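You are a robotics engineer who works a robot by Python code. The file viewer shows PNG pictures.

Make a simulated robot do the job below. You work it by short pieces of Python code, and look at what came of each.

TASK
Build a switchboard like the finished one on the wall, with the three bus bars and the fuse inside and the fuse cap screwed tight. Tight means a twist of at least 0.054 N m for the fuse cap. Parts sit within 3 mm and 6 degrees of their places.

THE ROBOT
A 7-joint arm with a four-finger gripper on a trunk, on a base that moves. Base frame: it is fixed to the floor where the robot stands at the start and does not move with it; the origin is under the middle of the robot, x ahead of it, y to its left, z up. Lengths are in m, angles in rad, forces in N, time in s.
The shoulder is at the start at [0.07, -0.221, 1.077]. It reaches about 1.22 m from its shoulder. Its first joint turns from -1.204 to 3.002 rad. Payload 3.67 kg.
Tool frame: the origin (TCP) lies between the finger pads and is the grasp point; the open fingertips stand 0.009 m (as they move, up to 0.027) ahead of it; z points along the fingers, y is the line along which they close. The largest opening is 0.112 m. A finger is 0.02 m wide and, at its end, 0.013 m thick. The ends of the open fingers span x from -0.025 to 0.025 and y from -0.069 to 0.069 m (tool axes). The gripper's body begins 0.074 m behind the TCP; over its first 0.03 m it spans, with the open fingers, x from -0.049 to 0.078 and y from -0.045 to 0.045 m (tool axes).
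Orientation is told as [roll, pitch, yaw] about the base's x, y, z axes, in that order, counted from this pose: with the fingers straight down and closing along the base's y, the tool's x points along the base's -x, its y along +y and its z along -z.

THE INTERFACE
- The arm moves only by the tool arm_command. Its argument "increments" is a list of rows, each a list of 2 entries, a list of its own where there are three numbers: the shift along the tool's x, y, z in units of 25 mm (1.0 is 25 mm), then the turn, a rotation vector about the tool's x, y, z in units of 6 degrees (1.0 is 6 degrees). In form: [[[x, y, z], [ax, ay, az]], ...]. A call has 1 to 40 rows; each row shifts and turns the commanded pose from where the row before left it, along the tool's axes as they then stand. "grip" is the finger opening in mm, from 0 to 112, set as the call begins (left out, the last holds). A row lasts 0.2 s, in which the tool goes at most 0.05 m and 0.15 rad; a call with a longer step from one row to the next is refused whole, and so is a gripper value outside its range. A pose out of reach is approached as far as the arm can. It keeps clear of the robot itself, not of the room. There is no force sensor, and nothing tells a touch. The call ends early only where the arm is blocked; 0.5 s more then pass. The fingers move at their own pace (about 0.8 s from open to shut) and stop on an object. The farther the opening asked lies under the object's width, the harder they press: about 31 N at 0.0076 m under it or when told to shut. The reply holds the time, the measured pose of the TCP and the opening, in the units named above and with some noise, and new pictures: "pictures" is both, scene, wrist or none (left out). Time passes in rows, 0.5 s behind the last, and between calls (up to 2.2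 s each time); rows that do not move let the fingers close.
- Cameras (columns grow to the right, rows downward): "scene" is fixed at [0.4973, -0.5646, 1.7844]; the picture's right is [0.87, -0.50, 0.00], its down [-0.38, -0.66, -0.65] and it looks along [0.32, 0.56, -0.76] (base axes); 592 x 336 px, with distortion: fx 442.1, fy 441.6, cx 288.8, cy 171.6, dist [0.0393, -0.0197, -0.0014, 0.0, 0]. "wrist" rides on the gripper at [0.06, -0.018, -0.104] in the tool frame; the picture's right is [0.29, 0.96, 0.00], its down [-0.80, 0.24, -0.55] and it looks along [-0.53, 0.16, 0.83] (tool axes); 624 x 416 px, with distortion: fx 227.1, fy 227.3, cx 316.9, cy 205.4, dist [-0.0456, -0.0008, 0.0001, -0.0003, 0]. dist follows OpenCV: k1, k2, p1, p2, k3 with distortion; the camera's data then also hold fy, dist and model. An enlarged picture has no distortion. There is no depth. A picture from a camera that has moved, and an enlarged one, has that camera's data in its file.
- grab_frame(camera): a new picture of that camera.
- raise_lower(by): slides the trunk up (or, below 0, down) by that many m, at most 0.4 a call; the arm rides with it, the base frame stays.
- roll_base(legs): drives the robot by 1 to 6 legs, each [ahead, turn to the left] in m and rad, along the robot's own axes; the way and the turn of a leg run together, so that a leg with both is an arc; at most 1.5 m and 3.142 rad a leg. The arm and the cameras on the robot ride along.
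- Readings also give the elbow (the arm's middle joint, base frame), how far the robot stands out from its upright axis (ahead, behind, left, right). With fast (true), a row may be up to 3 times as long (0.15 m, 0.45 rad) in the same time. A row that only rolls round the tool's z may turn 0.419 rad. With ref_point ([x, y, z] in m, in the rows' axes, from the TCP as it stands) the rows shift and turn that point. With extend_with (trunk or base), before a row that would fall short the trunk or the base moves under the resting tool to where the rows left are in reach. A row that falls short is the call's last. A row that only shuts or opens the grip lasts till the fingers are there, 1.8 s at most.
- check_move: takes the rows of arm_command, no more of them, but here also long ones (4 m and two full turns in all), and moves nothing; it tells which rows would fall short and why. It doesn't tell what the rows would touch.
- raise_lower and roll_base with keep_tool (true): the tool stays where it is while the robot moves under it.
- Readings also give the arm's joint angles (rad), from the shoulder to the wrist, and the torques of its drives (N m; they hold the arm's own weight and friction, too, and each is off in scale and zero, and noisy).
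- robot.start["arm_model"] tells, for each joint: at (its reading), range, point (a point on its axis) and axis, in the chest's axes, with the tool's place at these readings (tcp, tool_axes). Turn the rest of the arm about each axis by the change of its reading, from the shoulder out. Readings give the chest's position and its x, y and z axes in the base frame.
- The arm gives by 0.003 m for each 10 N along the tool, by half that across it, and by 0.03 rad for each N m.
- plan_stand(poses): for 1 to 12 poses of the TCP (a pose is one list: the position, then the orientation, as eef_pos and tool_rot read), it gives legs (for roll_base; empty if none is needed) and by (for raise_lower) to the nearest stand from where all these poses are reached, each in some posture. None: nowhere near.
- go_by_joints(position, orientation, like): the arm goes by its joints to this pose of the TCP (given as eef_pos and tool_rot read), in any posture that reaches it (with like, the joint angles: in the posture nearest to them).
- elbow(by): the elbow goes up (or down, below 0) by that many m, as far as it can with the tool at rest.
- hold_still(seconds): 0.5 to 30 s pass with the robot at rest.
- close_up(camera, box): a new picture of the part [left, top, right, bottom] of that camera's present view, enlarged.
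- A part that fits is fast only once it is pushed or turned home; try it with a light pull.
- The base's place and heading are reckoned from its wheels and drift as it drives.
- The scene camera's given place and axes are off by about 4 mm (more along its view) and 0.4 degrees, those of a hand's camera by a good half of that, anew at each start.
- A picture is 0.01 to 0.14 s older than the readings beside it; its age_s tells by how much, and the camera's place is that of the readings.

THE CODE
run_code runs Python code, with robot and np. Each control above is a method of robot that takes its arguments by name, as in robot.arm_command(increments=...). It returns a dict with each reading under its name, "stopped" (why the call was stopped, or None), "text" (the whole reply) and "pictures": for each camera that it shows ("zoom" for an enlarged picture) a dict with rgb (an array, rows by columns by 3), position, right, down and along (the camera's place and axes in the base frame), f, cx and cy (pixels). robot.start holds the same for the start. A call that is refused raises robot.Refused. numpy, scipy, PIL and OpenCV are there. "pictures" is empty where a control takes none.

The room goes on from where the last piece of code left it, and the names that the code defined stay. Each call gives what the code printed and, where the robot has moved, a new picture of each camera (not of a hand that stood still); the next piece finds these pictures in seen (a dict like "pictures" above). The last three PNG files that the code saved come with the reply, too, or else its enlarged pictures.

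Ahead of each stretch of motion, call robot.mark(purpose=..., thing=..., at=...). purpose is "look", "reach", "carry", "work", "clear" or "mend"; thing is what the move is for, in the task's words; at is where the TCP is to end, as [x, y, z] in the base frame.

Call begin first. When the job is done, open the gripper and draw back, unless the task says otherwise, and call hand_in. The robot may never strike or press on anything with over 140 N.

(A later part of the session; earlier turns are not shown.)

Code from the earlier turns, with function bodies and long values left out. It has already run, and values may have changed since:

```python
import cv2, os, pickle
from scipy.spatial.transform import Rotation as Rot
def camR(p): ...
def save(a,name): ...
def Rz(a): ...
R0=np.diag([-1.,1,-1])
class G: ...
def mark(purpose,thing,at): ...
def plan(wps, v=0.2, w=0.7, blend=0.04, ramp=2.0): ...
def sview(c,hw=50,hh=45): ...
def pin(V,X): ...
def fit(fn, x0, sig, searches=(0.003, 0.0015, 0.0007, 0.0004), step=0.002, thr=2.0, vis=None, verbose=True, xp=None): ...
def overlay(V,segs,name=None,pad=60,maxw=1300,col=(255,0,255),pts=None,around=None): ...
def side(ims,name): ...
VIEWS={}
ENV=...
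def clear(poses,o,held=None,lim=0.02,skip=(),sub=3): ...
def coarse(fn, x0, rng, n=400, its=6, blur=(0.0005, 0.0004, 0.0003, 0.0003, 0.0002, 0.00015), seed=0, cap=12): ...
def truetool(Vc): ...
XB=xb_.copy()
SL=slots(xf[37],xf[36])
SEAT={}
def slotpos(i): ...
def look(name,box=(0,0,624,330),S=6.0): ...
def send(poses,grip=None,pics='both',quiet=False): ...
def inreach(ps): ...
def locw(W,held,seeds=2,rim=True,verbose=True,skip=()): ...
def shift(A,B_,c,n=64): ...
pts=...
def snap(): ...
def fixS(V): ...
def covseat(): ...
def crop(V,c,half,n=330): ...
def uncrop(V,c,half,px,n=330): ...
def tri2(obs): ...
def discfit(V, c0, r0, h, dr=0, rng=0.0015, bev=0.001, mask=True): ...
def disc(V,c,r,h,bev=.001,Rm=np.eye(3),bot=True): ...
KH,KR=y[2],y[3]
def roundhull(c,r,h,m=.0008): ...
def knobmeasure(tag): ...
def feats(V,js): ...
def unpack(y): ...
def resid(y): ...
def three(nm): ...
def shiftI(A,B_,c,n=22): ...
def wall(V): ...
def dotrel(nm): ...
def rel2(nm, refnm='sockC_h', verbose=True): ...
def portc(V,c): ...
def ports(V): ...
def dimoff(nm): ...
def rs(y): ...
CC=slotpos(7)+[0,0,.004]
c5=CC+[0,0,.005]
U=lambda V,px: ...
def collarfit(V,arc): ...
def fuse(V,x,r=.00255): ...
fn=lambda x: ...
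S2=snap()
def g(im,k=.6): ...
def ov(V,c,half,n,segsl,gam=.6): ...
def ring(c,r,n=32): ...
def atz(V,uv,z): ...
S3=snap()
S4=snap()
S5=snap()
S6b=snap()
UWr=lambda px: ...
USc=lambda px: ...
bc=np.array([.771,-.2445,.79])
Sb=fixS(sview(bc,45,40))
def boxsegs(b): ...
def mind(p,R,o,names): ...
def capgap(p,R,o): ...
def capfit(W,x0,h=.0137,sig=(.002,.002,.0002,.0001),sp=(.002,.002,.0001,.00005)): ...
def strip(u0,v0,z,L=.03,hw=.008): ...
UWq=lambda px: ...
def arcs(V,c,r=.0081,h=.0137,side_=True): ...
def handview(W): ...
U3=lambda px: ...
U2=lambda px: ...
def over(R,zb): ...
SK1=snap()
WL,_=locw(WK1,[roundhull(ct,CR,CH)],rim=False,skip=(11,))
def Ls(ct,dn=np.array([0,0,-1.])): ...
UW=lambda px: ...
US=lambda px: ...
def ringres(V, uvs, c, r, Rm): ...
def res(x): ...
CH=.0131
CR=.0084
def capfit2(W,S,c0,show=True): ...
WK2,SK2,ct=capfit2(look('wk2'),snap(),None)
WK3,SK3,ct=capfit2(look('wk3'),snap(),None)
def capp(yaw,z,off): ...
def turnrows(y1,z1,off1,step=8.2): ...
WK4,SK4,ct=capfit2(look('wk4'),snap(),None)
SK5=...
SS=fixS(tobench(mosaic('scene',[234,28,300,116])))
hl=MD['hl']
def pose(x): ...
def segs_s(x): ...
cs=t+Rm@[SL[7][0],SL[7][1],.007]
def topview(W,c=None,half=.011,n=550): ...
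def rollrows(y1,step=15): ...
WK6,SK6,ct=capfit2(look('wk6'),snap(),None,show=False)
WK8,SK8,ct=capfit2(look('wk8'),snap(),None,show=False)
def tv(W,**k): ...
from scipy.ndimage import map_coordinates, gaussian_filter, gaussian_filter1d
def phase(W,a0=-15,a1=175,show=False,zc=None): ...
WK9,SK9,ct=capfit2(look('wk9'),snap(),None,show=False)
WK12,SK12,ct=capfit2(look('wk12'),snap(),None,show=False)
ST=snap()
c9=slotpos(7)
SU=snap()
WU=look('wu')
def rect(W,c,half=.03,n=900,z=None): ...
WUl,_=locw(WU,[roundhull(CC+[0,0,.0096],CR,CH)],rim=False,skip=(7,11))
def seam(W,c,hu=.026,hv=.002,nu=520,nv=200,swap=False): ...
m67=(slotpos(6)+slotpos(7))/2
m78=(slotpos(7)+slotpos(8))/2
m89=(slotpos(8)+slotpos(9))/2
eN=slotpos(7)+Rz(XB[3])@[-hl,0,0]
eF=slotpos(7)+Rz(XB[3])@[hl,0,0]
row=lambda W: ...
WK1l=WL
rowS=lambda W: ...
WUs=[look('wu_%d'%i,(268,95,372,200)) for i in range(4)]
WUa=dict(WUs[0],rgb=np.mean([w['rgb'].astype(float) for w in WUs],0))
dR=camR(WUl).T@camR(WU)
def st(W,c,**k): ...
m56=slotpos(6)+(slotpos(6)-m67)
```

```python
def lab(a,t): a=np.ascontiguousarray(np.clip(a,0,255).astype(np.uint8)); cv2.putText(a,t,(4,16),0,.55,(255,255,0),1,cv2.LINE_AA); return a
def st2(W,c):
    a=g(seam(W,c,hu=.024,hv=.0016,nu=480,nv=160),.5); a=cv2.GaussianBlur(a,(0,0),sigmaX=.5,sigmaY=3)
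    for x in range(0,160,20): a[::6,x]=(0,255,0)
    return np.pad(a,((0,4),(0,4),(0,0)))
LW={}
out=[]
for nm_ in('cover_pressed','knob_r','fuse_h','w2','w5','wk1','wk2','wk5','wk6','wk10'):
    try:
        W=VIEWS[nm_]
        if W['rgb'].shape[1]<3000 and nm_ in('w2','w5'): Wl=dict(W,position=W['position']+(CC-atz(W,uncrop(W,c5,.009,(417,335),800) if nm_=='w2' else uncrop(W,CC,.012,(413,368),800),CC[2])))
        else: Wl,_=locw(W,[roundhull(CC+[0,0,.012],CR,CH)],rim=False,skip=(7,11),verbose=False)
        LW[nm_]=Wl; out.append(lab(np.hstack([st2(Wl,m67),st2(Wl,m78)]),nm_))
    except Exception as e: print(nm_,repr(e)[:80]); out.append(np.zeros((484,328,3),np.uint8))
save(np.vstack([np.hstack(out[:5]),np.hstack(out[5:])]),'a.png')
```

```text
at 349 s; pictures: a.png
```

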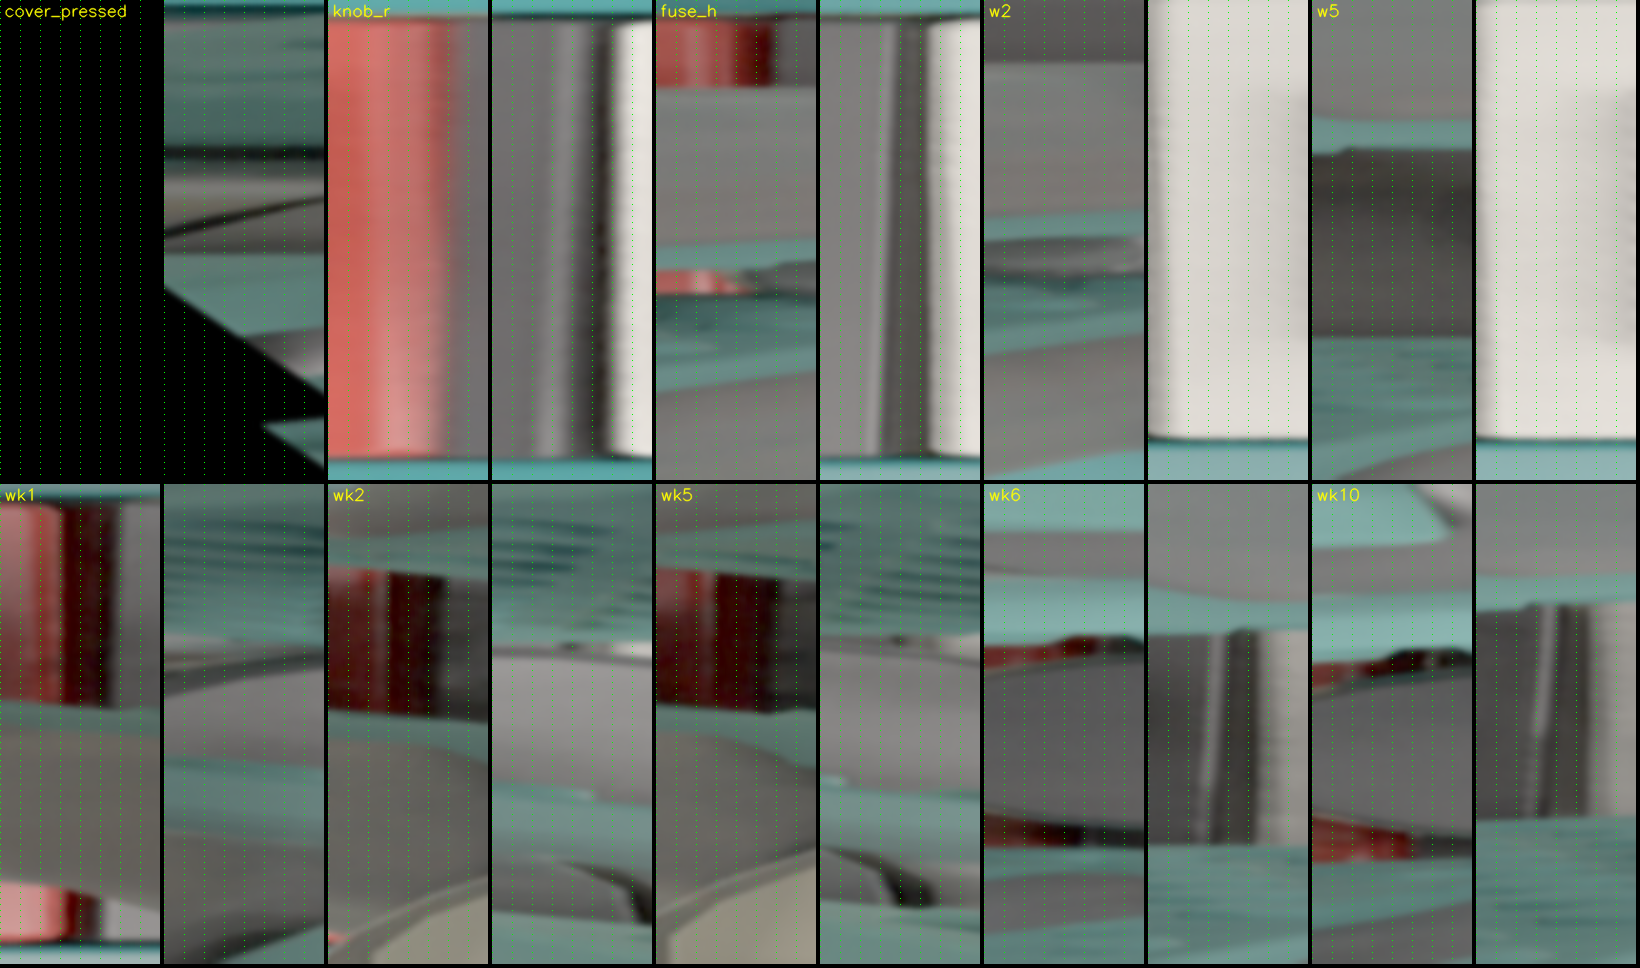

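```python
def rowview(W,u0,v0=-.105,v1=.105,nu=300,nv=1680):
    a=np.linspace(.025,-.025,nu)+u0; b=np.linspace(v1,v0,nv); B_,A_=np.meshgrid(b,a)
    P=np.c_[A_.ravel(),B_.ravel(),np.full(nu*nv,.010)]@Rz(XB[3]).T+XB[:3]
    uv=pin(W,P)[0].astype(np.float32).reshape(nu,nv,2); return cv2.remap(W['rgb'].astype(np.uint8),uv[...,0],uv[...,1],cv2.INTER_CUBIC)
print(list(VIEWS)[-75:-55]); print(SEAT)
out=[]
for nm_ in [k for k in VIEWS if k.startswith(('fh','red','sockC_h','sockC_in','cover_h0','cover_low'))]:
    W=VIEWS[nm_]; p=truetool(W)[0]; print(nm_,np.round(p,3),round(np.degrees(Rot.from_matrix(truetool(W)[1]@R0.T).as_rotvec()[2])),W['rgb'].shape,W['open'])
ms=[(slotpos(j)+slotpos(j+1))/2+Rz(XB[3])@[0,(SL[j+1][2]-SL[j][2])*.0056,0] for j in (0,1,2,3,4,6,7,8,9,10,11)]
for nm_ in('fuse_h','knob_r','wk6'):
    out.append(lab(np.hstack([cv2.resize(st2(LW[nm_],m),(140,400)) for m in ms]),nm_))
save(np.vstack(out),'a.png')
```

```text
['usb_miss2', 'usb_pre', 'usb_g', 'usb_h', 'usb_in', 'usb_in2', 'ind_g', 'ind_h', 'ind_in', 'swC_g', 'swC_h', 'swC_in', 'fh_g', 'fh_h', 'fh_hc', 'fh_in', 'fh_inc', 'red_g', 'sockC_h0', 'sockC_g']
{5: ('swA', array([ 0.0332, -0.09  ,  0.0096,  0.    ])), 4: ('sockA', array([ 0.0328, -0.0559,  0.0096,  0.    ])), 3: ('swB', array([ 0.0327, -0.0224,  0.0096,  0.0015])), 2: ('sockB', array([0.0327, 0.0114, 0.0096, 0.0032])), 9: ('pin2', array([-0.0329,  0.0227,  0.0096, -0.0066])), 10: ('swD', array([-0.0325,  0.0001,  0.0096,  0.002 ])), 11: ('dim', array([-0.0326, -0.0335,  0.0096,  0.    ])), 12: ('usb', array([-0.0326, -0.0783,  0.0096,  0.    ])), 8: ('ind', array([-0.0328,  0.0448,  0.0096,  0.    ])), 1: ('swC', array([0.0329, 0.0448, 0.0096, 0.    ])), 7: ('fh', array([-0.0326,  0.0673,  0.0096, -0.0093])), 6: ('red', array([-0.0327,  0.0895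,  0.0096, -0.0014])), 0: ('sockC', array([0.0329, 0.0785, 0.0096, 0.    ]))}
red_h [0.749 0.299 0.86 ] -90 (1965, 2764, 3) 0.0444
red_in [0.75  0.299 0.837] -90 (1965, 2764, 3) 0.0444
red_pull [0.783 0.19  0.8  ] -90 (2451, 3801, 3) 0.0083
fh_g [0.787 0.399 0.81 ] -87 (1428, 1575, 3) 0.0442
fh_h [0.75  0.277 0.859] -90 (1965, 2764, 3) 0.0442
fh_hc [0.75  0.277 0.858] -90 (1965, 2764, 3) 0.0442
fh_in [0.75  0.276 0.837] -91 (1965, 2764, 3) 0.0442
fh_inc [0.751 0.277 0.835] -91 (1965, 2764, 3) 0.0442
red_g [0.706 0.395 0.812] -77 (1428, 1575, 3) 0.0444
sockC_h0 [ 0.714 -0.375  0.838] -35 (1745, 2413, 3) 0.0532
sockC_h [0.816 0.252 0.86 ] 89 (1965, 2764, 3) 0.0444
sockC_in [0.818 0.28  0.839] 90 (1965, 2764, 3) 0.0444
cover_h0 [ 0.813 -0.037  0.802] 0 (2134, 3844, 3) 0.0343
cover_low [0.784 0.158 0.845] 89 (2134, 3844, 3) 0.0204
at 349 s; pictures: a.png
```

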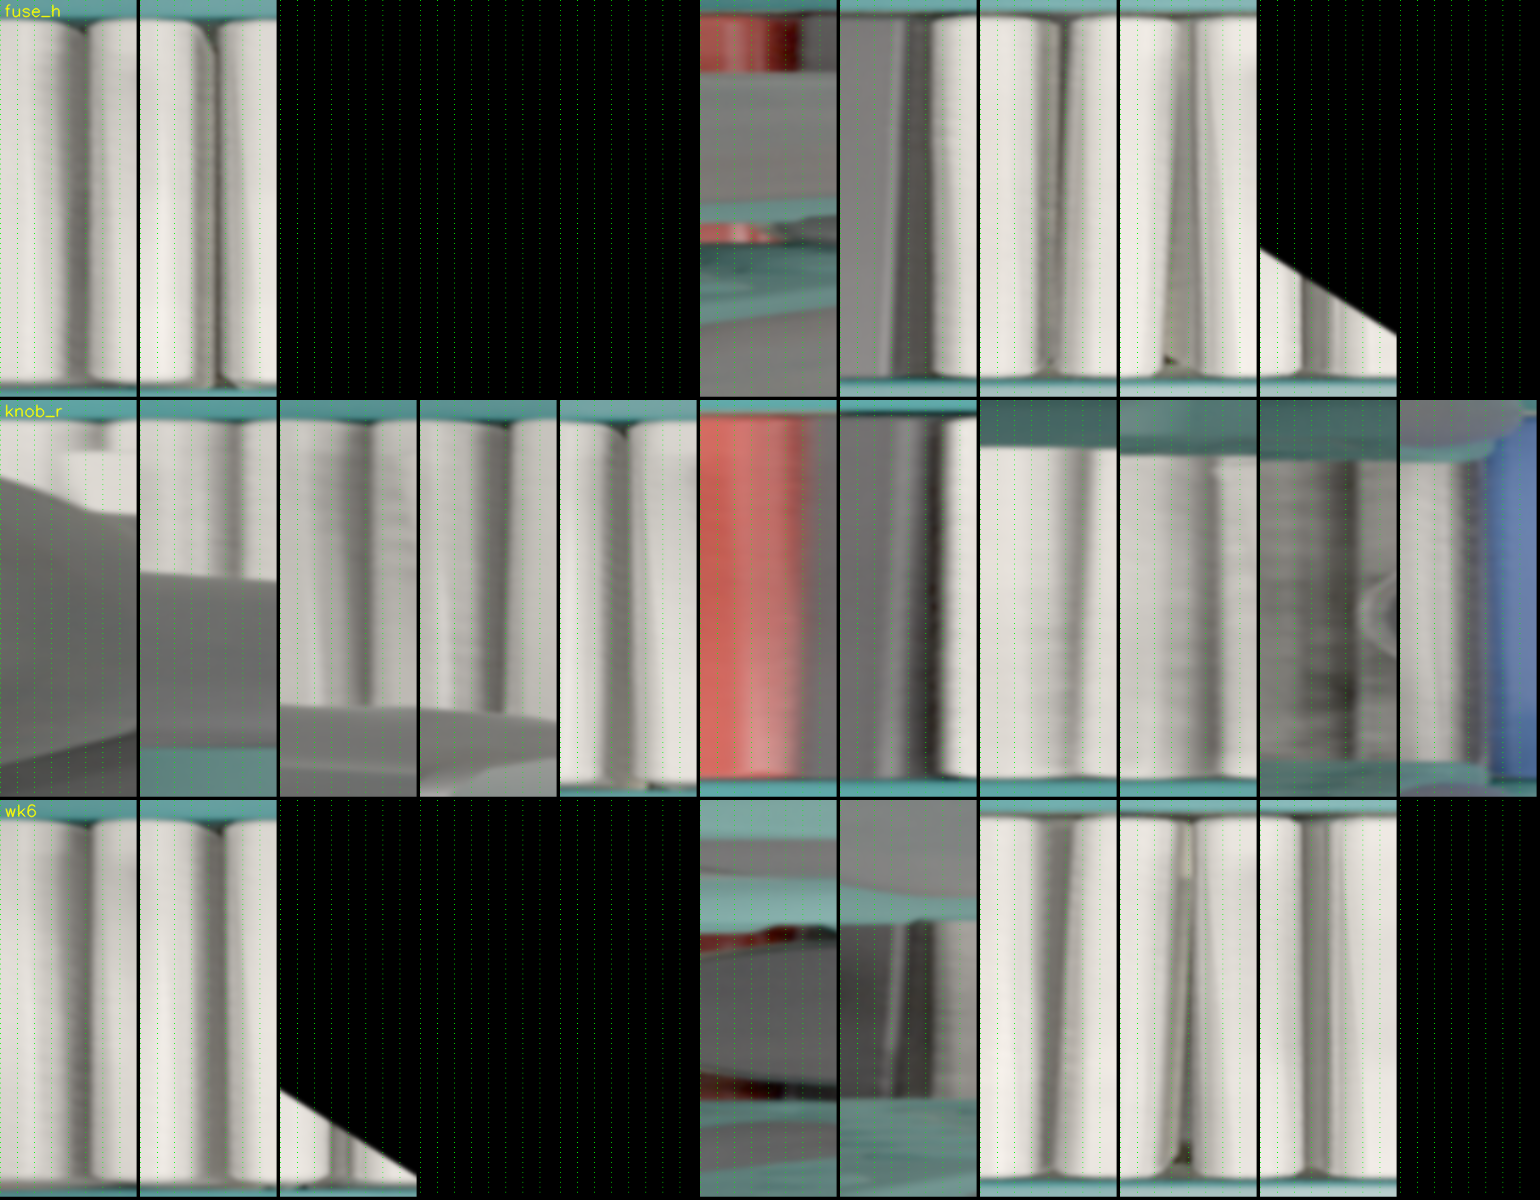

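```python
pt,Rt=truetool(WUl); hp0=G.hp.copy(); G.hp=Rt.T@(CC+[0,0,.0094]-pt); print(G.hp*1000,'phase now',phase(WU,a0=-170,a1=170)); G.hp=hp0
keys=('usb port','swA mark','sockA hole','dim dotR','dim dotN','pin2 hole','swD mark')
def rigid(A,B_):
    M=[];y=[]
    for k_ in keys:
        s,c=shift(A,B_,pts[k_],48)
        if c<.97: continue
        q=pts[k_]-XB[:3]; M+=[[1,0,-q[1]],[0,1,q[0]]]; y+=list(s*1e-3)
    x=np.linalg.lstsq(np.array(M),np.array(y),rcond=None)[0]; return x,np.abs(np.array(M)@x-y).max()
def edgeshift(A,B_,a,b,x):
    # shift of a straight edge across itself, less what the modules' motion predicts (mm)
    a,b=[XB[:3]+Rz(XB[3])@np.array(e) for e in(a,b)]; m=(a+b)/2; n=np.cross(b-a,m-A['position']); n/=np.linalg.norm(n)
    P=a+(b-a)*np.linspace(0,1,80)[:,None]; s=np.linspace(-.003,.003,121)
    def prof(V,P): 
        uv=pin(V,(P[:,None]+s[None,:,None]*n).reshape(-1,3))[0]; return np.stack([map_coordinates(V['rgb'][...,c].astype(float),[uv[:,1],uv[:,0]],order=3).reshape(80,-1).mean(0) for c in range(3)],1)
    q=P-XB[:3]; P2=P+np.c_[x[0]-x[2]*q[:,1],x[1]+x[2]*q[:,0],0*q[:,0]]
    da,db=[np.gradient(prof(V,Q),axis=0) for V,Q in((A,P),(B_,P2))]; w=np.exp(-(s/.0016)**4)[:,None]
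    sh=np.linspace(-12,12,97); sc=[(w*da*np.stack([np.interp(np.arange(121)+t,np.arange(121),db[:,c]) for c in range(3)],1)).sum()/np.sqrt((w*np.stack([np.interp(np.arange(121)+t,np.arange(121),db[:,c]) for c in range(3)],1)**2).sum()) for t in sh]
    return round(float(sh[np.argmax(sc)]*.05),2)
print(ENV['cover'][:2]); cu,cv_=ENV['cover'][1][:2]
E={'covN_R':([-cu,-.11,.005],[-cu,-.07,.005]),'covN_L':([-cu,.06,.005],[-cu,.11,.005]),'covF_R':([cu,-.11,.007],[cu,-.07,.007]),'covF_L':([cu,.03,.007],[cu,.07,.007]),'covR_N':([-.07,-cv_,.005],[-.03,-cv_,.005]),'covR_F':([.03,-cv_,.005],[.07,-cv_,.005]),
   'wNR':([-.0746,-.1198,-.023],[-.0746,-.1198,-.013]),'wFR':([.0746,-.1198,-.020],[.0746,-.1198,-.010]),'wNL':([-.0746,.1198,-.022],[-.0746,.1198,-.012])}
SU2=snap(); SU3=snap()
for nm_,S in(('S2',S2),('S4',S4),('S6b',S6b),('SK1',SK1),('SK5',SK5),('SK9',SK9),('ST',ST),('SU',SU),('SU2',SU2),('SU3',SU3)):
    S=fixS(S); x,e=rigid(S5,S); print(nm_,np.round(x*1000,2),round(e*1000,2),{k:edgeshift(S5,S,*v,x) for k,v in E.items()})
save(overlay(SU,[[XB[:3]+Rz(XB[3])@np.array(e) for e in v] for v in E.values()],pad=60),'a.png')
```

```text
[ 0.5057  1.06   38.5875] phase now (15.9, array([-0.19,  0.12]), 7.49, 0.76)
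(array([0.7829, 0.1926, 0.8084]), array([0.078 , 0.1225, 0.004 ]))
S2 [-0.01  0.08 -0.17] 0.01 {'covN_R': -0.01, 'covN_L': 0.01, 'covF_R': 0.0, 'covF_L': 0.01, 'covR_N': 0.0, 'covR_F': 0.0, 'wNR': 0.0, 'wFR': 0.0, 'wNL': -0.01}
S4 [-0.01  0.    0.03] 0.01 {'covN_R': 0.0, 'covN_L': 0.0, 'covF_R': 0.0, 'covF_L': 0.0, 'covR_N': 0.0, 'covR_F': 0.0, 'wNR': 0.01, 'wFR': 0.0, 'wNL': 0.0}
S6b [-0.04  0.    0.41] 0.03 {'covN_R': 0.01, 'covN_L': -0.04, 'covF_R': 0.01, 'covF_L': -0.03, 'covR_N': 0.01, 'covR_F': -0.01, 'wNR': 0.06, 'wFR': 0.0, 'wNL': -0.08}
SK1 [-0.06 -0.08 -0.02] 0.01 {'covN_R': -0.05, 'covN_L': -0.04, 'covF_R': -0.05, 'covF_L': -0.06, 'covR_N': 0.08, 'covR_F': 0.08, 'wNR': 0.05, 'wFR': 0.01, 'wNL': -0.01}
SK5 [ 0.08  0.01 -2.09] 0.02 {'covN_R': -0.15, 'covN_L': 0.15, 'covF_R': -0.15, 'covF_L': 0.08, 'covR_N': -0.1, 'covR_F': 0.06, 'wNR': -0.26, 'wFR': -0.09, 'wNL': 0.15}
SK9 [ 0.09  0.01 -2.23] 0.02 {'covN_R': -0.15, 'covN_L': 0.15, 'covF_R': -0.15, 'covF_L': 0.08, 'covR_N': -0.1, 'covR_F': 0.06, 'wNR': -0.26, 'wFR': -0.09, 'wNL': 0.18}
ST [-0.66  0.2  -4.79] 0.03 {'covN_R': -0.2, 'covN_L': 0.14, 'covF_R': -0.18, 'covF_L': 0.08, 'covR_N': -0.08, 'covR_F': 0.08, 'wNR': -0.23, 'wFR': -0.09, 'wNL': 0.15}
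SU [-0.54  0.15 -5.52] 0.02 {'covN_R': -0.19, 'covN_L': 0.12, 'covF_R': -0.15, 'covF_L': 0.06, 'covR_N': -0.08, 'covR_F': 0.09, 'wNR': -0.23, 'wFR': -0.1, 'wNL': 0.16}
SU2 [-0.54  0.15 -5.52] 0.02 {'covN_R': -0.19, 'covN_L': 0.12, 'covF_R': -0.16, 'covF_L': 0.06, 'covR_N': -0.08, 'covR_F': 0.08, 'wNR': -0.24, 'wFR': -0.1, 'wNL': 0.18}
SU3 [-0.54  0.15 -5.51] 0.02 {'covN_R': -0.19, 'covN_L': 0.12, 'covF_R': -0.15, 'covF_L': 0.06, 'covR_N': -0.08, 'covR_F': 0.08, 'wNR': -0.23, 'wFR': -0.1, 'wNL': 0.16}
at 349 s; pictures: a.png
```

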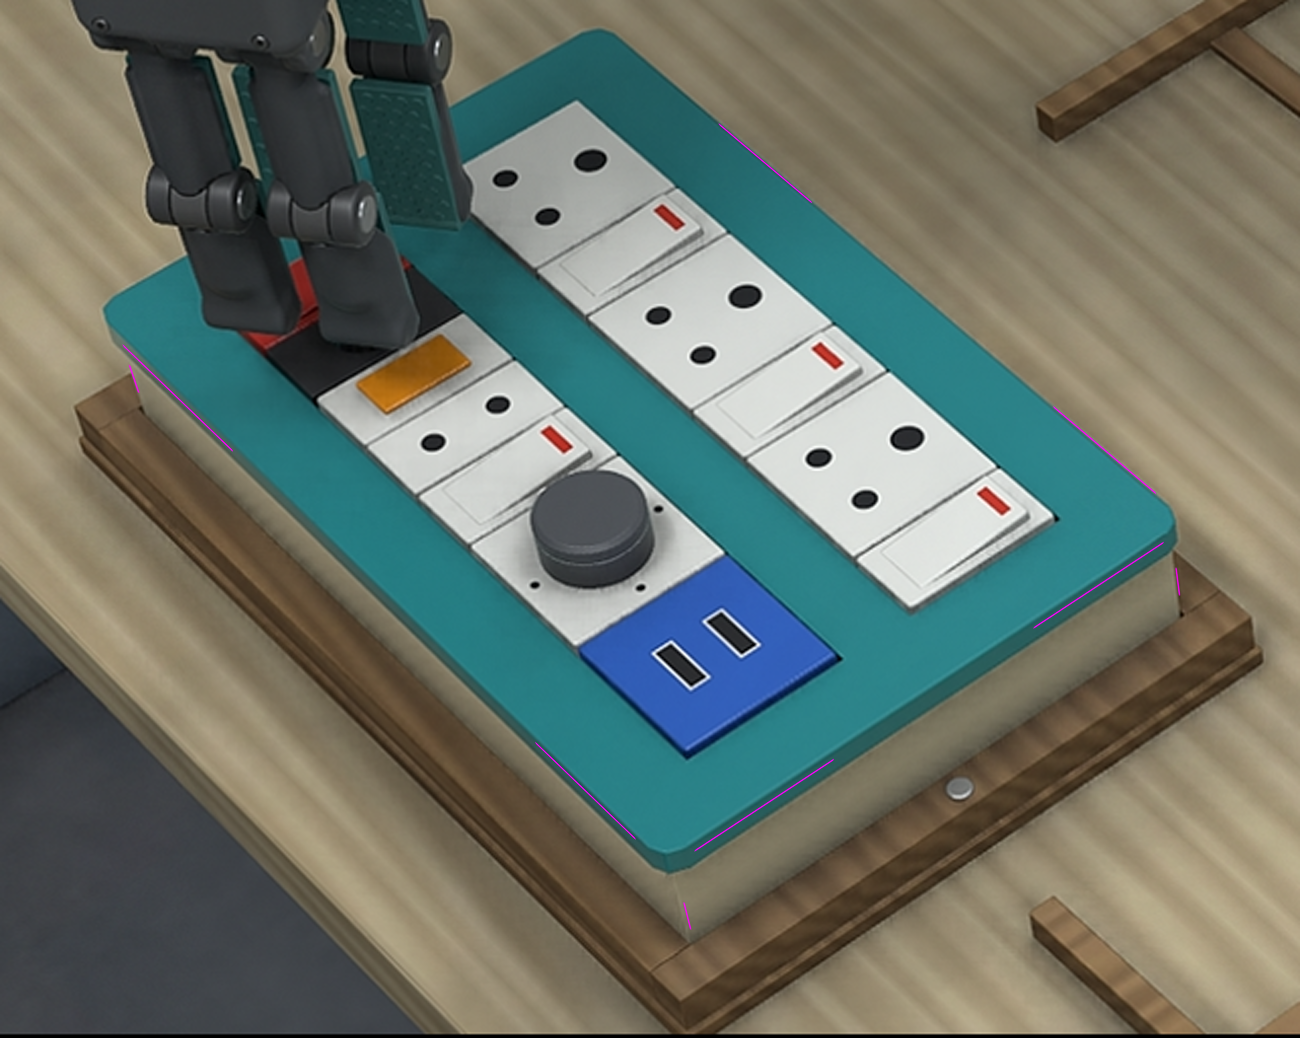

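```python
for nm_,S in(('S2',S2),('S3',S3),('S4',S4),('S6b',S6b),('SK1',SK1),('SK2',SK2),('SK3',SK3),('SK4',SK4),('SK5',SK5),('SK8',SK8),('SK9',SK9),('SK12',SK12),('SU',SU)):
    S=fixS(S); x,e=rigid(S5,S); print(nm_,np.round(x*1000,2),round(e*1000,2),[edgeshift(S5,S,*v,x) for k,v in E.items()])
snaps=[k for k,v in globals().items() if isinstance(v,dict) and 'rgb' in v and 'position' in v and v['position'][2]>1.7]
print([(k,globals()[k]['rgb'].shape[:2]) for k in snaps])
import linecache
cells=sorted([k for k in linecache.cache if k.startswith('code')],key=lambda s:int(s[4:])); print(len(cells),cells[:3],cells[-3:])
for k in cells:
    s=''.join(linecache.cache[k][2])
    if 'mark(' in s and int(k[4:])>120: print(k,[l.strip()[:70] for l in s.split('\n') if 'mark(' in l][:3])
```

```text
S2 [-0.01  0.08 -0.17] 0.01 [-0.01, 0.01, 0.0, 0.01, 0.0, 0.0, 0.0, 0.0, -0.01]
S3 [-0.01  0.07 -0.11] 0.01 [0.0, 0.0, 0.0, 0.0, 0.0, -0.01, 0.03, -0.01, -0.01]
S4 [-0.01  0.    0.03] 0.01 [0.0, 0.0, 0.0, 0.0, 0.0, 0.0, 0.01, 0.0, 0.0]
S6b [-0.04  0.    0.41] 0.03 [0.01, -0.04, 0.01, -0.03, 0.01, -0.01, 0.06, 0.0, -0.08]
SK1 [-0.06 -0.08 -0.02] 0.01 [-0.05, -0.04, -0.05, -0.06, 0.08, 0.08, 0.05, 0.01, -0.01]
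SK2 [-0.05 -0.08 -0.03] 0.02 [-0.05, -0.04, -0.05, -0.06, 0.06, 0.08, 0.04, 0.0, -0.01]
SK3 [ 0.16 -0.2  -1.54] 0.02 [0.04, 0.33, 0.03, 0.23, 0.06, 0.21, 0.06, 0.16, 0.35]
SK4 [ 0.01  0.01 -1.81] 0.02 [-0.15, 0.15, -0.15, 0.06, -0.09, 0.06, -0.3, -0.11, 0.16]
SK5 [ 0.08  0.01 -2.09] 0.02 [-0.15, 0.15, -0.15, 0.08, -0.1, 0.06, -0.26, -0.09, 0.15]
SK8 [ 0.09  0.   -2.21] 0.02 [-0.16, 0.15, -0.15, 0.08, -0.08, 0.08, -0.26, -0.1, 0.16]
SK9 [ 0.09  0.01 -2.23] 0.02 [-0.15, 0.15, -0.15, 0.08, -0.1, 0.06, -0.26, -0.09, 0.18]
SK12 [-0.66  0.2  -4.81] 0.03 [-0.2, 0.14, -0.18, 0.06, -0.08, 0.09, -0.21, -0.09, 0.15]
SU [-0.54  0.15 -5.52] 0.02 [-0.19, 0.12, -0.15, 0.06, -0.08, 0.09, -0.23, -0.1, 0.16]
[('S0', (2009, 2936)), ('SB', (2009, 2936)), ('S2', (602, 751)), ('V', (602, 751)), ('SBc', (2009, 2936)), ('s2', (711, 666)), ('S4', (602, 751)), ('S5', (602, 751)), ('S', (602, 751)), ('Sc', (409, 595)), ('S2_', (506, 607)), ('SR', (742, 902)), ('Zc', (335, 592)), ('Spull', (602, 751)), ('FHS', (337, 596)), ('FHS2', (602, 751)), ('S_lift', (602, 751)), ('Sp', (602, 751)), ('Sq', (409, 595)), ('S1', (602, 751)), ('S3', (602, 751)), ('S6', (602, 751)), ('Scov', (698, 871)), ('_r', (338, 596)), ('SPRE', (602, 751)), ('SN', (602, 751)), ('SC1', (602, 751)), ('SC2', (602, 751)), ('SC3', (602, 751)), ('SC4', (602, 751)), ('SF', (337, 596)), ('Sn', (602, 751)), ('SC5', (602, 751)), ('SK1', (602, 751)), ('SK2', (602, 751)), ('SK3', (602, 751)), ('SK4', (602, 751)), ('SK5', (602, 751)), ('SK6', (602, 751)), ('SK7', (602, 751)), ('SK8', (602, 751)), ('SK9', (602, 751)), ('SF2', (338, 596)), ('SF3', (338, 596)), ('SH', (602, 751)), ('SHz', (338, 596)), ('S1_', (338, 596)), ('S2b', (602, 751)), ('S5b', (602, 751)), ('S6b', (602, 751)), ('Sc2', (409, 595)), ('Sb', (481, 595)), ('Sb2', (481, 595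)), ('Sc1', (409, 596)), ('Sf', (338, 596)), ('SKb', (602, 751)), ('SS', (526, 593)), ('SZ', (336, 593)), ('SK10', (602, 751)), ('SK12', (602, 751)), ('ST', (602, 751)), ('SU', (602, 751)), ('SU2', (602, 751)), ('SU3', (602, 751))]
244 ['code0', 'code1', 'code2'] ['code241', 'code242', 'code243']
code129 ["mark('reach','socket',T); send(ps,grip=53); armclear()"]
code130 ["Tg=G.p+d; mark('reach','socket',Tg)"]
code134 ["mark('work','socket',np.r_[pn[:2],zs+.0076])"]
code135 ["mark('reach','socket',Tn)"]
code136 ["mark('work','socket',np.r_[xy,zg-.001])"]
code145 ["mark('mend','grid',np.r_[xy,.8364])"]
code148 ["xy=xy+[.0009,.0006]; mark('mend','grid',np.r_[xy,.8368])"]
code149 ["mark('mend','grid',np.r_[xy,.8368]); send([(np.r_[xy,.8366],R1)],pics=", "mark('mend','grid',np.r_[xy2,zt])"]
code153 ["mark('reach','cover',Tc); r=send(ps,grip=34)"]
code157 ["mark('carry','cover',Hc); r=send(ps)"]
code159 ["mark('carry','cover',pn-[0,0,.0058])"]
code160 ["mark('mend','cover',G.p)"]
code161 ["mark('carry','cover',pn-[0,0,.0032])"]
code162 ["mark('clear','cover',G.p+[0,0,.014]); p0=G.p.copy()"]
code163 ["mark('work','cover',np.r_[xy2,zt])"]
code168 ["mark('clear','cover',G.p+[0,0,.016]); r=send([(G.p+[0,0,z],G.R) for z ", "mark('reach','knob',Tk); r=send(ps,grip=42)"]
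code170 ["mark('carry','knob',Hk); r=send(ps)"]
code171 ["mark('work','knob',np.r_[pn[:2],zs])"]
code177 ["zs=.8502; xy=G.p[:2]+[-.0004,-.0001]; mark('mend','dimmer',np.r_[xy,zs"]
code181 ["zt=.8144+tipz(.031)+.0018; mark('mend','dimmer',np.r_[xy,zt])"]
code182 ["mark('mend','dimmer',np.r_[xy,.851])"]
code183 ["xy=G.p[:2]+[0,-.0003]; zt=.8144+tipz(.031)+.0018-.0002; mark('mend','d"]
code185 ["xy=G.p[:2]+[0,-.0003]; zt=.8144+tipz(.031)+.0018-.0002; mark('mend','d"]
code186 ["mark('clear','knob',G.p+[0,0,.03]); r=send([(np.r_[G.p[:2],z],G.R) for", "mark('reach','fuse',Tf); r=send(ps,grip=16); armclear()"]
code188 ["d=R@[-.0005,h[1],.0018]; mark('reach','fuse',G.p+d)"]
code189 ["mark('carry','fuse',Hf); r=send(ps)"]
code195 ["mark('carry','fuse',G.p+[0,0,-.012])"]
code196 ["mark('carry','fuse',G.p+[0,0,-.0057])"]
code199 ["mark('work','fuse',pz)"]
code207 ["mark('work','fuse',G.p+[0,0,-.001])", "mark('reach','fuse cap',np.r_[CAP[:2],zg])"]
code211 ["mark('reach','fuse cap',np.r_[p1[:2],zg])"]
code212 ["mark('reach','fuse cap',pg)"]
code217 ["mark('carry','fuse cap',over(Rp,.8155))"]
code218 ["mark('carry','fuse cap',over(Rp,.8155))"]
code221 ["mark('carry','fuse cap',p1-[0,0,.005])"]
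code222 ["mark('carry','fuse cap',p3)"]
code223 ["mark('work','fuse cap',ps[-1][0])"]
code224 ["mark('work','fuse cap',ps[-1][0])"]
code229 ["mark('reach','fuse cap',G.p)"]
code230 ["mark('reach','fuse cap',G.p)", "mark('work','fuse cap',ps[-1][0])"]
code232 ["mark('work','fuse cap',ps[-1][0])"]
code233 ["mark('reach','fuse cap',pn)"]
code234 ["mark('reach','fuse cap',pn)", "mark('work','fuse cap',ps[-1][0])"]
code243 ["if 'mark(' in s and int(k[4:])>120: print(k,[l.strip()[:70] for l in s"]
at 349 s; pictures: none, as the robot has not moved
```

```python
Rx=Rz(XB[3]); FP={}
for j in range(13):
    nm_=SEAT[j][0]; c=slotpos(j)
    if nm_.startswith('sock'): FP[nm_]=[c+Rx@[.010,0,0],c+Rx@[-.009,.008,0],c+Rx@[-.009,-.008,0]]
    elif nm_.startswith('sw') or nm_=='red': FP[nm_]=[c+Rx@[.011,0,.002]]
FP['pin2']=[slotpos(9)+Rx@[.010,0,0],slotpos(9)+Rx@[-.010,0,0]]; FP['ind']=[slotpos(8)+Rx@[-.012,-.005,.001],slotpos(8)+Rx@[.012,-.005,.001]]
FP['usb']=[slotpos(12)+Rx@[.007,0,0],slotpos(12)+Rx@[-.007,0,0]]; FP['dim']=[pts['dim dotR'],pts['dim dotN']]; FP['knob']=[slotpos(11)+[-.005,-.012,.0146]]
def permod(A,B_,n=40):
    x,e=rigid(A,B_); out={}
    for k,cs in FP.items():
        rs=[]
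        for c in cs:
            q=c-XB[:3]; pr=np.array([x[0]-x[2]*q[1],x[1]+x[2]*q[0]])*1000
            try:
                s,cc=shift(A,B_,c,n)
                if cc>.98: rs.append(s-pr)
            except Exception: pass
        out[k]=np.round(np.mean(rs,0),2).tolist() if rs else None
    return np.round(x*1000,2),round(e*1000,2),out
for a_,b_ in(('S5','SU'),('S6','SU'),('SPRE','SU'),('SC5','SU'),('SH','SU')):
    try: print(a_,b_,permod(fixS(globals()[a_]),SU))
    except Exception as e: print(a_,repr(e)[:100])
x,e=rigid(S5,SU); s7=np.array([SL[7][0],SL[7][1],.010]); s8=np.array([SL[8][0],SL[8][1],.010])
for nm_,a,b in(('holder far',s7+[hl,-.008,0],s7+[hl,-.001,0]),('ind far',s8+[hl,-.008,0],s8+[hl,.008,0]),('holder near',s7+[-hl,-.008,0],s7+[-hl,.006,0]),('ind near',s8+[-hl,-.008,0],s8+[-hl,.008,0]),
               ('holder +v near',s7+[-.021,.0109,0],s7+[-.018,.0109,0]),('seam near',s7+[-.020,-.0109,0],s7+[-.006,-.0109,0]),('seam far',s7+[.010,-.0109,0],s7+[.020,-.0109,0])):
    print(nm_,edgeshift(S5,SU,a,b,x),edgeshift(S5,ST,a,b,rigid(S5,ST)[0]))
```

```text
S5 SU (array([-0.54,  0.15, -5.52]), np.float64(0.02), {'sockC': [0.01, -0.01], 'swC': [-0.01, 0.01], 'sockB': [-0.0, -0.03], 'swB': [0.02, -0.0], 'sockA': [0.0, -0.0], 'swA': [0.01, 0.0], 'red': None, 'swD': [0.01, -0.0], 'pin2': [0.01, 0.01], 'ind': [-0.07, 0.01], 'usb': None, 'dim': [0.01, 0.01], 'knob': [0.33, -0.13]})
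S6 SU (array([ 0.16,  0.07, -2.92]), np.float64(0.02), {'sockC': None, 'swC': None, 'sockB': [-0.02, -0.16], 'swB': [0.01, -0.02], 'sockA': [-0.0, -0.0], 'swA': [-0.0, 0.01], 'red': None, 'swD': [0.0, 0.01], 'pin2': [-0.01, 0.02], 'ind': None, 'usb': [0.05, 3.51], 'dim': None, 'knob': None})
SPRE SU (array([ 0.19,  0.1 , -3.34]), np.float64(0.02), {'sockC': [0.0, 0.01], 'swC': [0.02, -0.01], 'sockB': [0.03, -0.04], 'swB': [0.0, 0.03], 'sockA': [-0.0, 0.0], 'swA': [0.0, 0.01], 'red': None, 'swD': [0.01, 0.02], 'pin2': [0.01, 0.01], 'ind': [-0.05, -0.02], 'usb': [0.04, 3.22], 'dim': None, 'knob': None})
SC5 SU (array([-0.29,  0.15, -4.89]), np.float64(0.02), {'sockC': None, 'swC': None, 'sockB': [-0.03, -0.03], 'swB': [0.01, -0.05], 'sockA': [-0.01, -0.01], 'swA': [-0.0, -0.02], 'red': None, 'swD': [0.0, 0.01], 'pin2': [-0.0, 0.02], 'ind': None, 'usb': [0.03, 2.63], 'dim': None, 'knob': None})
SH SU (array([-0.54,  0.07, -5.35]), np.float64(0.02), {'sockC': [0.02, -0.01], 'swC': [0.0, 0.02], 'sockB': [0.0, -0.04], 'swB': [0.02, 0.02], 'sockA': [0.01, -0.0], 'swA': [0.01, 0.02], 'red': None, 'swD': [0.01, 0.0], 'pin2': [0.01, 0.01], 'ind': [-0.05, 0.03], 'usb': None, 'dim': [0.01, 0.0], 'knob': [0.25, -0.09]})
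holder far -0.06 -0.08
ind far -0.04 -0.04
holder near 0.12 0.14
ind near 0.0 0.0
holder +v near -0.05 -0.25
seam near 0.0 0.01
seam far 0.0 0.01
at 349 s; pictures: none, as the robot has not moved
```

```python
pe=np.array([G.p[0]-.035,G.p[1]+.02,.975])
ps=plan([(G.p+[0,0,.04],G.R,.1),(pe,G.R)],v=.15,blend=.025); inreach(ps); clear(ps,.07,lim=.01)
mark('clear','switchboard',pe)
r=send(ps,grip=70)
SE=snap(); SEz=fixS(sview(XB[:3],62,50))
save(cv2.resize(g(SEz['rgb'],.8).astype(np.uint8),None,fx=2,fy=2,interpolation=cv2.INTER_CUBIC),'a.png')
WE=look('we',(100,60,460,300)); save(cv2.resize(g(WE['rgb'],.8).astype(np.uint8),None,fx=.6,fy=.6,interpolation=cv2.INTER_AREA),'b.png')
```

```text
clearance {} of 7
t 350.9 stop None p [716.4 280.2 976.6] err [-0.7  0.4  1.6] rot err [-0.26 -0.41 -0.06] open 70.3
  q [ 2.78 -0.    0.33  2.13 -0.19 -0.67  1.95] tau [ 33.68   4.81   1.39 -12.12   0.29   0.    -0.03] chest z 1.0778
  by cam: err [-1.19 -0.38  0.89] rot [-0.37 -0.28  0.1 ]
at 351 s; pictures: scene, wrist, a.png, b.png
```

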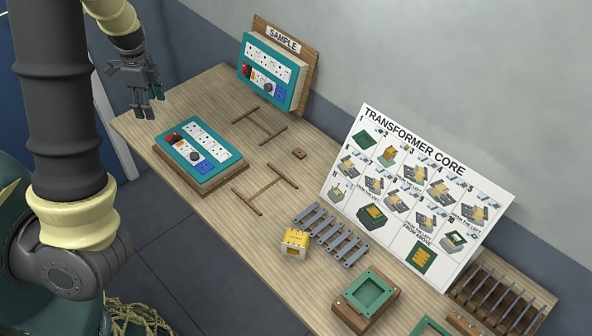

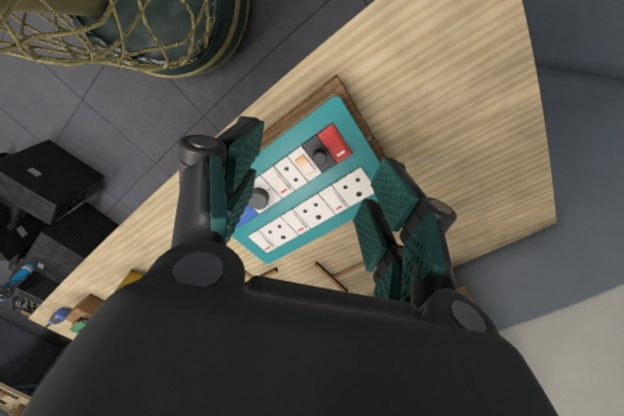

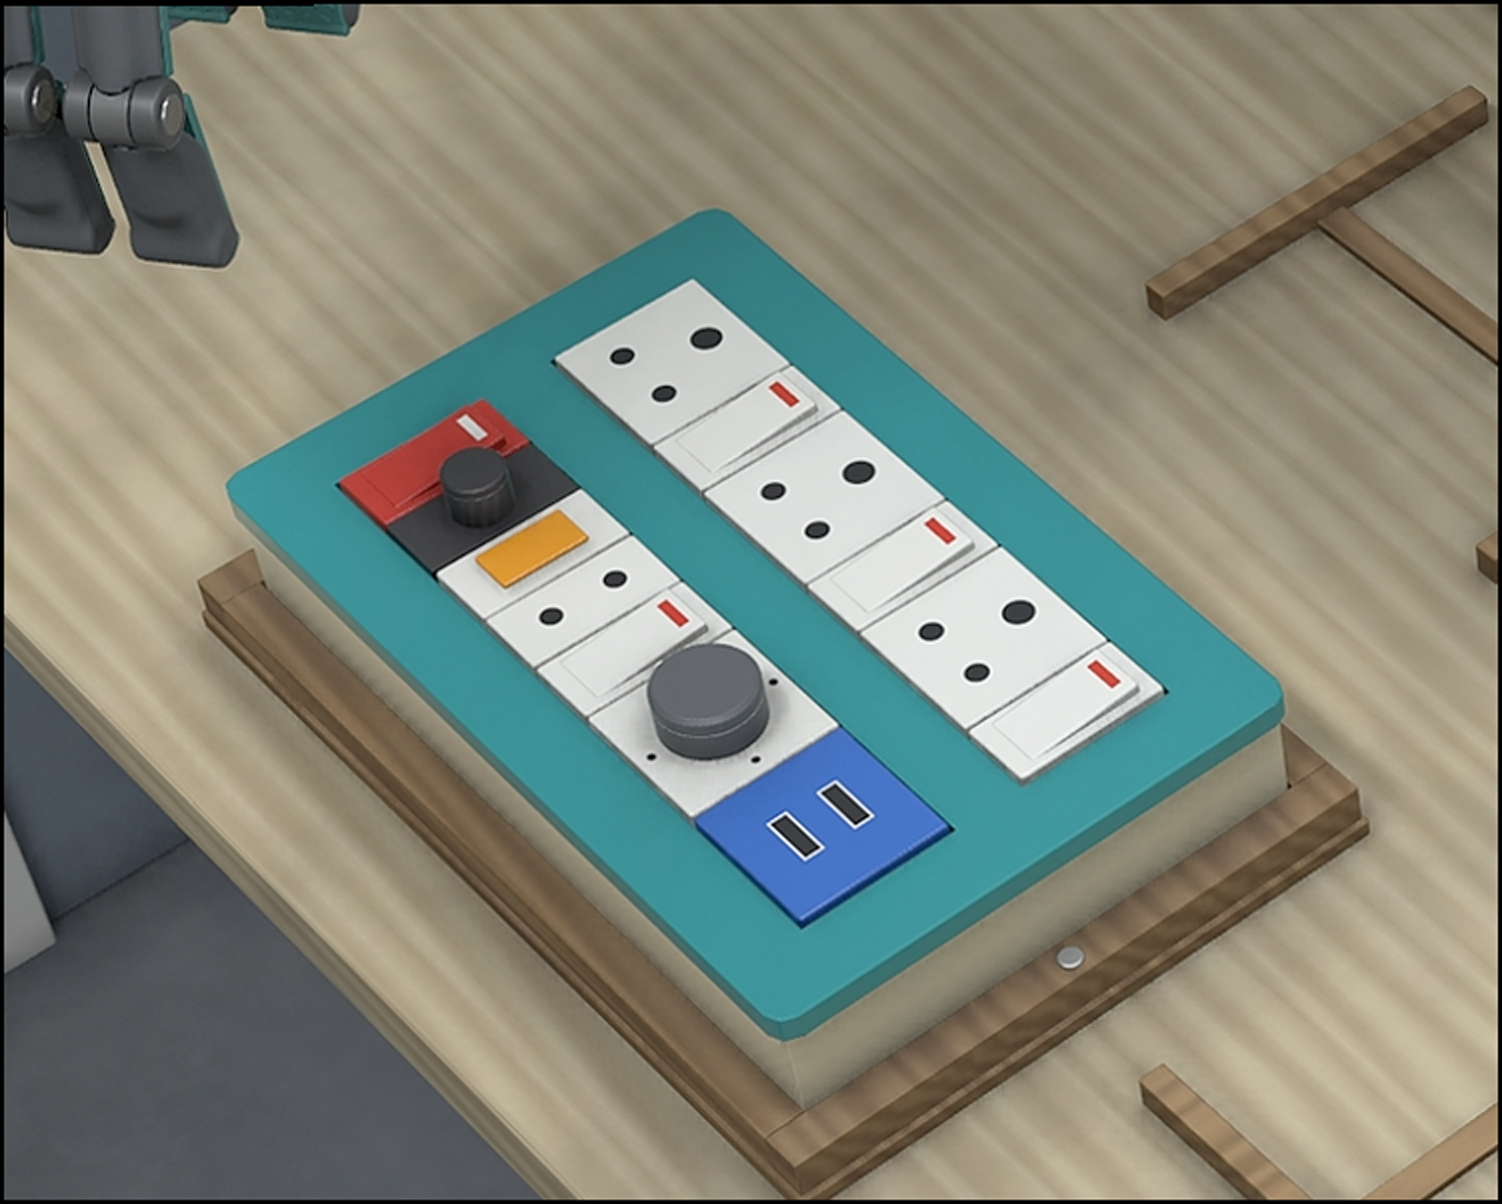

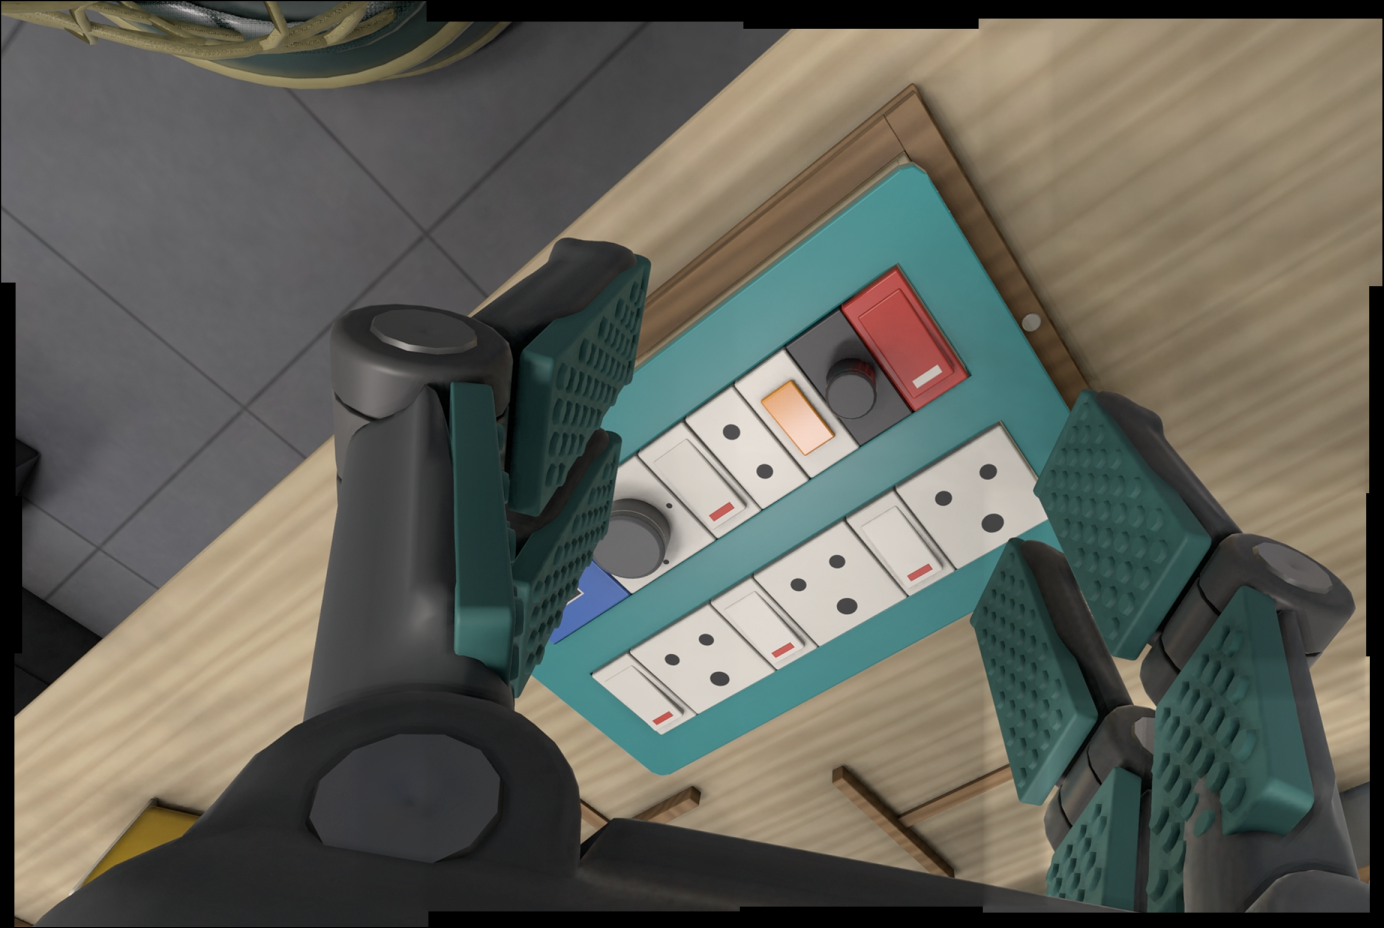

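```python
x,e=rigid(S5,SE); print(np.round(x*1000,2),[edgeshift(S5,SE,*v,x) for v in E.values()])
print(permod(S5,SE))
mv=lambda c:c+np.r_[x[0]-x[2]*(c-XB[:3])[1],x[1]+x[2]*(c-XB[:3])[0],0]
SEc=dict(SEz,position=SEz['position']+[-.00046,-.00055,0])
for nm_,j,r_,h0,hh in(('cap',7,.0084,.0135,.013),('knob',11,KR,.0146,KH)):
    f=lambda y:[(SEc,disc(SEc,mv(slotpos(j))+[y[1],y[2],y[0]],y[3],hh))]
    y=coarse(f,[h0,0,0,r_],[.001,1e-5,1e-5,1e-5],seed=0,n=300); y=fit(f,y,[.002,.0002,.0002,.0003],searches=(.0007,.0005),step=.001); print(nm_,np.round(y*1000,2))
print('knob',shift(S5,SE,slotpos(11)+[.006,.012,.0146],72),(mv(slotpos(11))-slotpos(11))*1000)
for A_n in('SK2','S5','SC5'):
    A=fixS(globals()[A_n]); xx,_=rigid(A,SE); s6=np.array([SL[6][0],SL[6][1],.010])
    print(A_n,[(n_,edgeshift(A,SE,a,b,xx)) for n_,a,b in(('holder far',s7+[hl,-.008,0],s7+[hl,-.001,0]),('holder +v near',s7+[-.021,.0109,0],s7+[-.016,.0109,0]),('red near',s6+[-hl,-.008,0],s6+[-hl,.008,0]))])
a=robot.start['pictures']['scene']['rgb']; b=robot.grab_frame(camera='scene')['pictures']['scene']['rgb']
save(cv2.resize(np.vstack([a,b]).astype(np.uint8),None,fx=2,fy=2,interpolation=cv2.INTER_CUBIC),'a.png')
Sb3=fixS(sview(bc,45,40)); print('bobbin',shift(Sb,Sb3,np.array([.771,-.2445,.82]),96),'strip',shift(Sb,Sb3,np.array([.8302,-.307,.773]),64),shift(Sb,Sb3,np.array([.8302,-.2764,.773]),64))
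side([g(crop(SEz,c9+[0,0,.005],.035,700),.55),g(crop(SS,cs,.035,700),.55)],'b.png')
```

```text
[-0.54  0.14 -5.55] [-0.18, 0.14, -0.15, 0.05, -0.06, 0.09, -0.21, -0.1, 0.18]
(array([-0.54,  0.14, -5.55]), np.float64(0.02), {'sockC': [0.02, -0.01], 'swC': [-0.02, 0.01], 'sockB': [-0.01, -0.03], 'swB': [0.01, 0.01], 'sockA': [0.0, 0.0], 'swA': [0.01, 0.02], 'red': None, 'swD': [0.01, -0.0], 'pin2': [0.01, 0.01], 'ind': [0.0, 0.01], 'usb': None, 'dim': [0.01, 0.01], 'knob': [0.35, -0.14]})
  n [64] med px [0.18]
cap [12.96 -0.05  0.02  8.37]
  n [96] med px [0.09]
knob [12.89  0.07 -0.04 13.9 ]
knob (array([-0.584 ,  0.2319], dtype=float32), 0.9957654352694598) [-0.7235  0.3254  0.    ]
SK2 [('holder far', 0.01), ('holder +v near', -0.1), ('red near', 0.04)]
S5 [('holder far', -0.01), ('holder +v near', -0.05), ('red near', 0.04)]
SC5 [('holder far', -0.03), ('holder +v near', -0.05), ('red near', -0.01)]
bobbin (array([ 0.0002, -0.0008], dtype=float32), 0.9998244014891597) strip (array([-0.006 ,  0.0036], dtype=float32), 0.9992869679632742) (array([ 0.0031, -0.0072], dtype=float32), 0.999148176666182)
at 351 s; pictures: a.png, b.png
```

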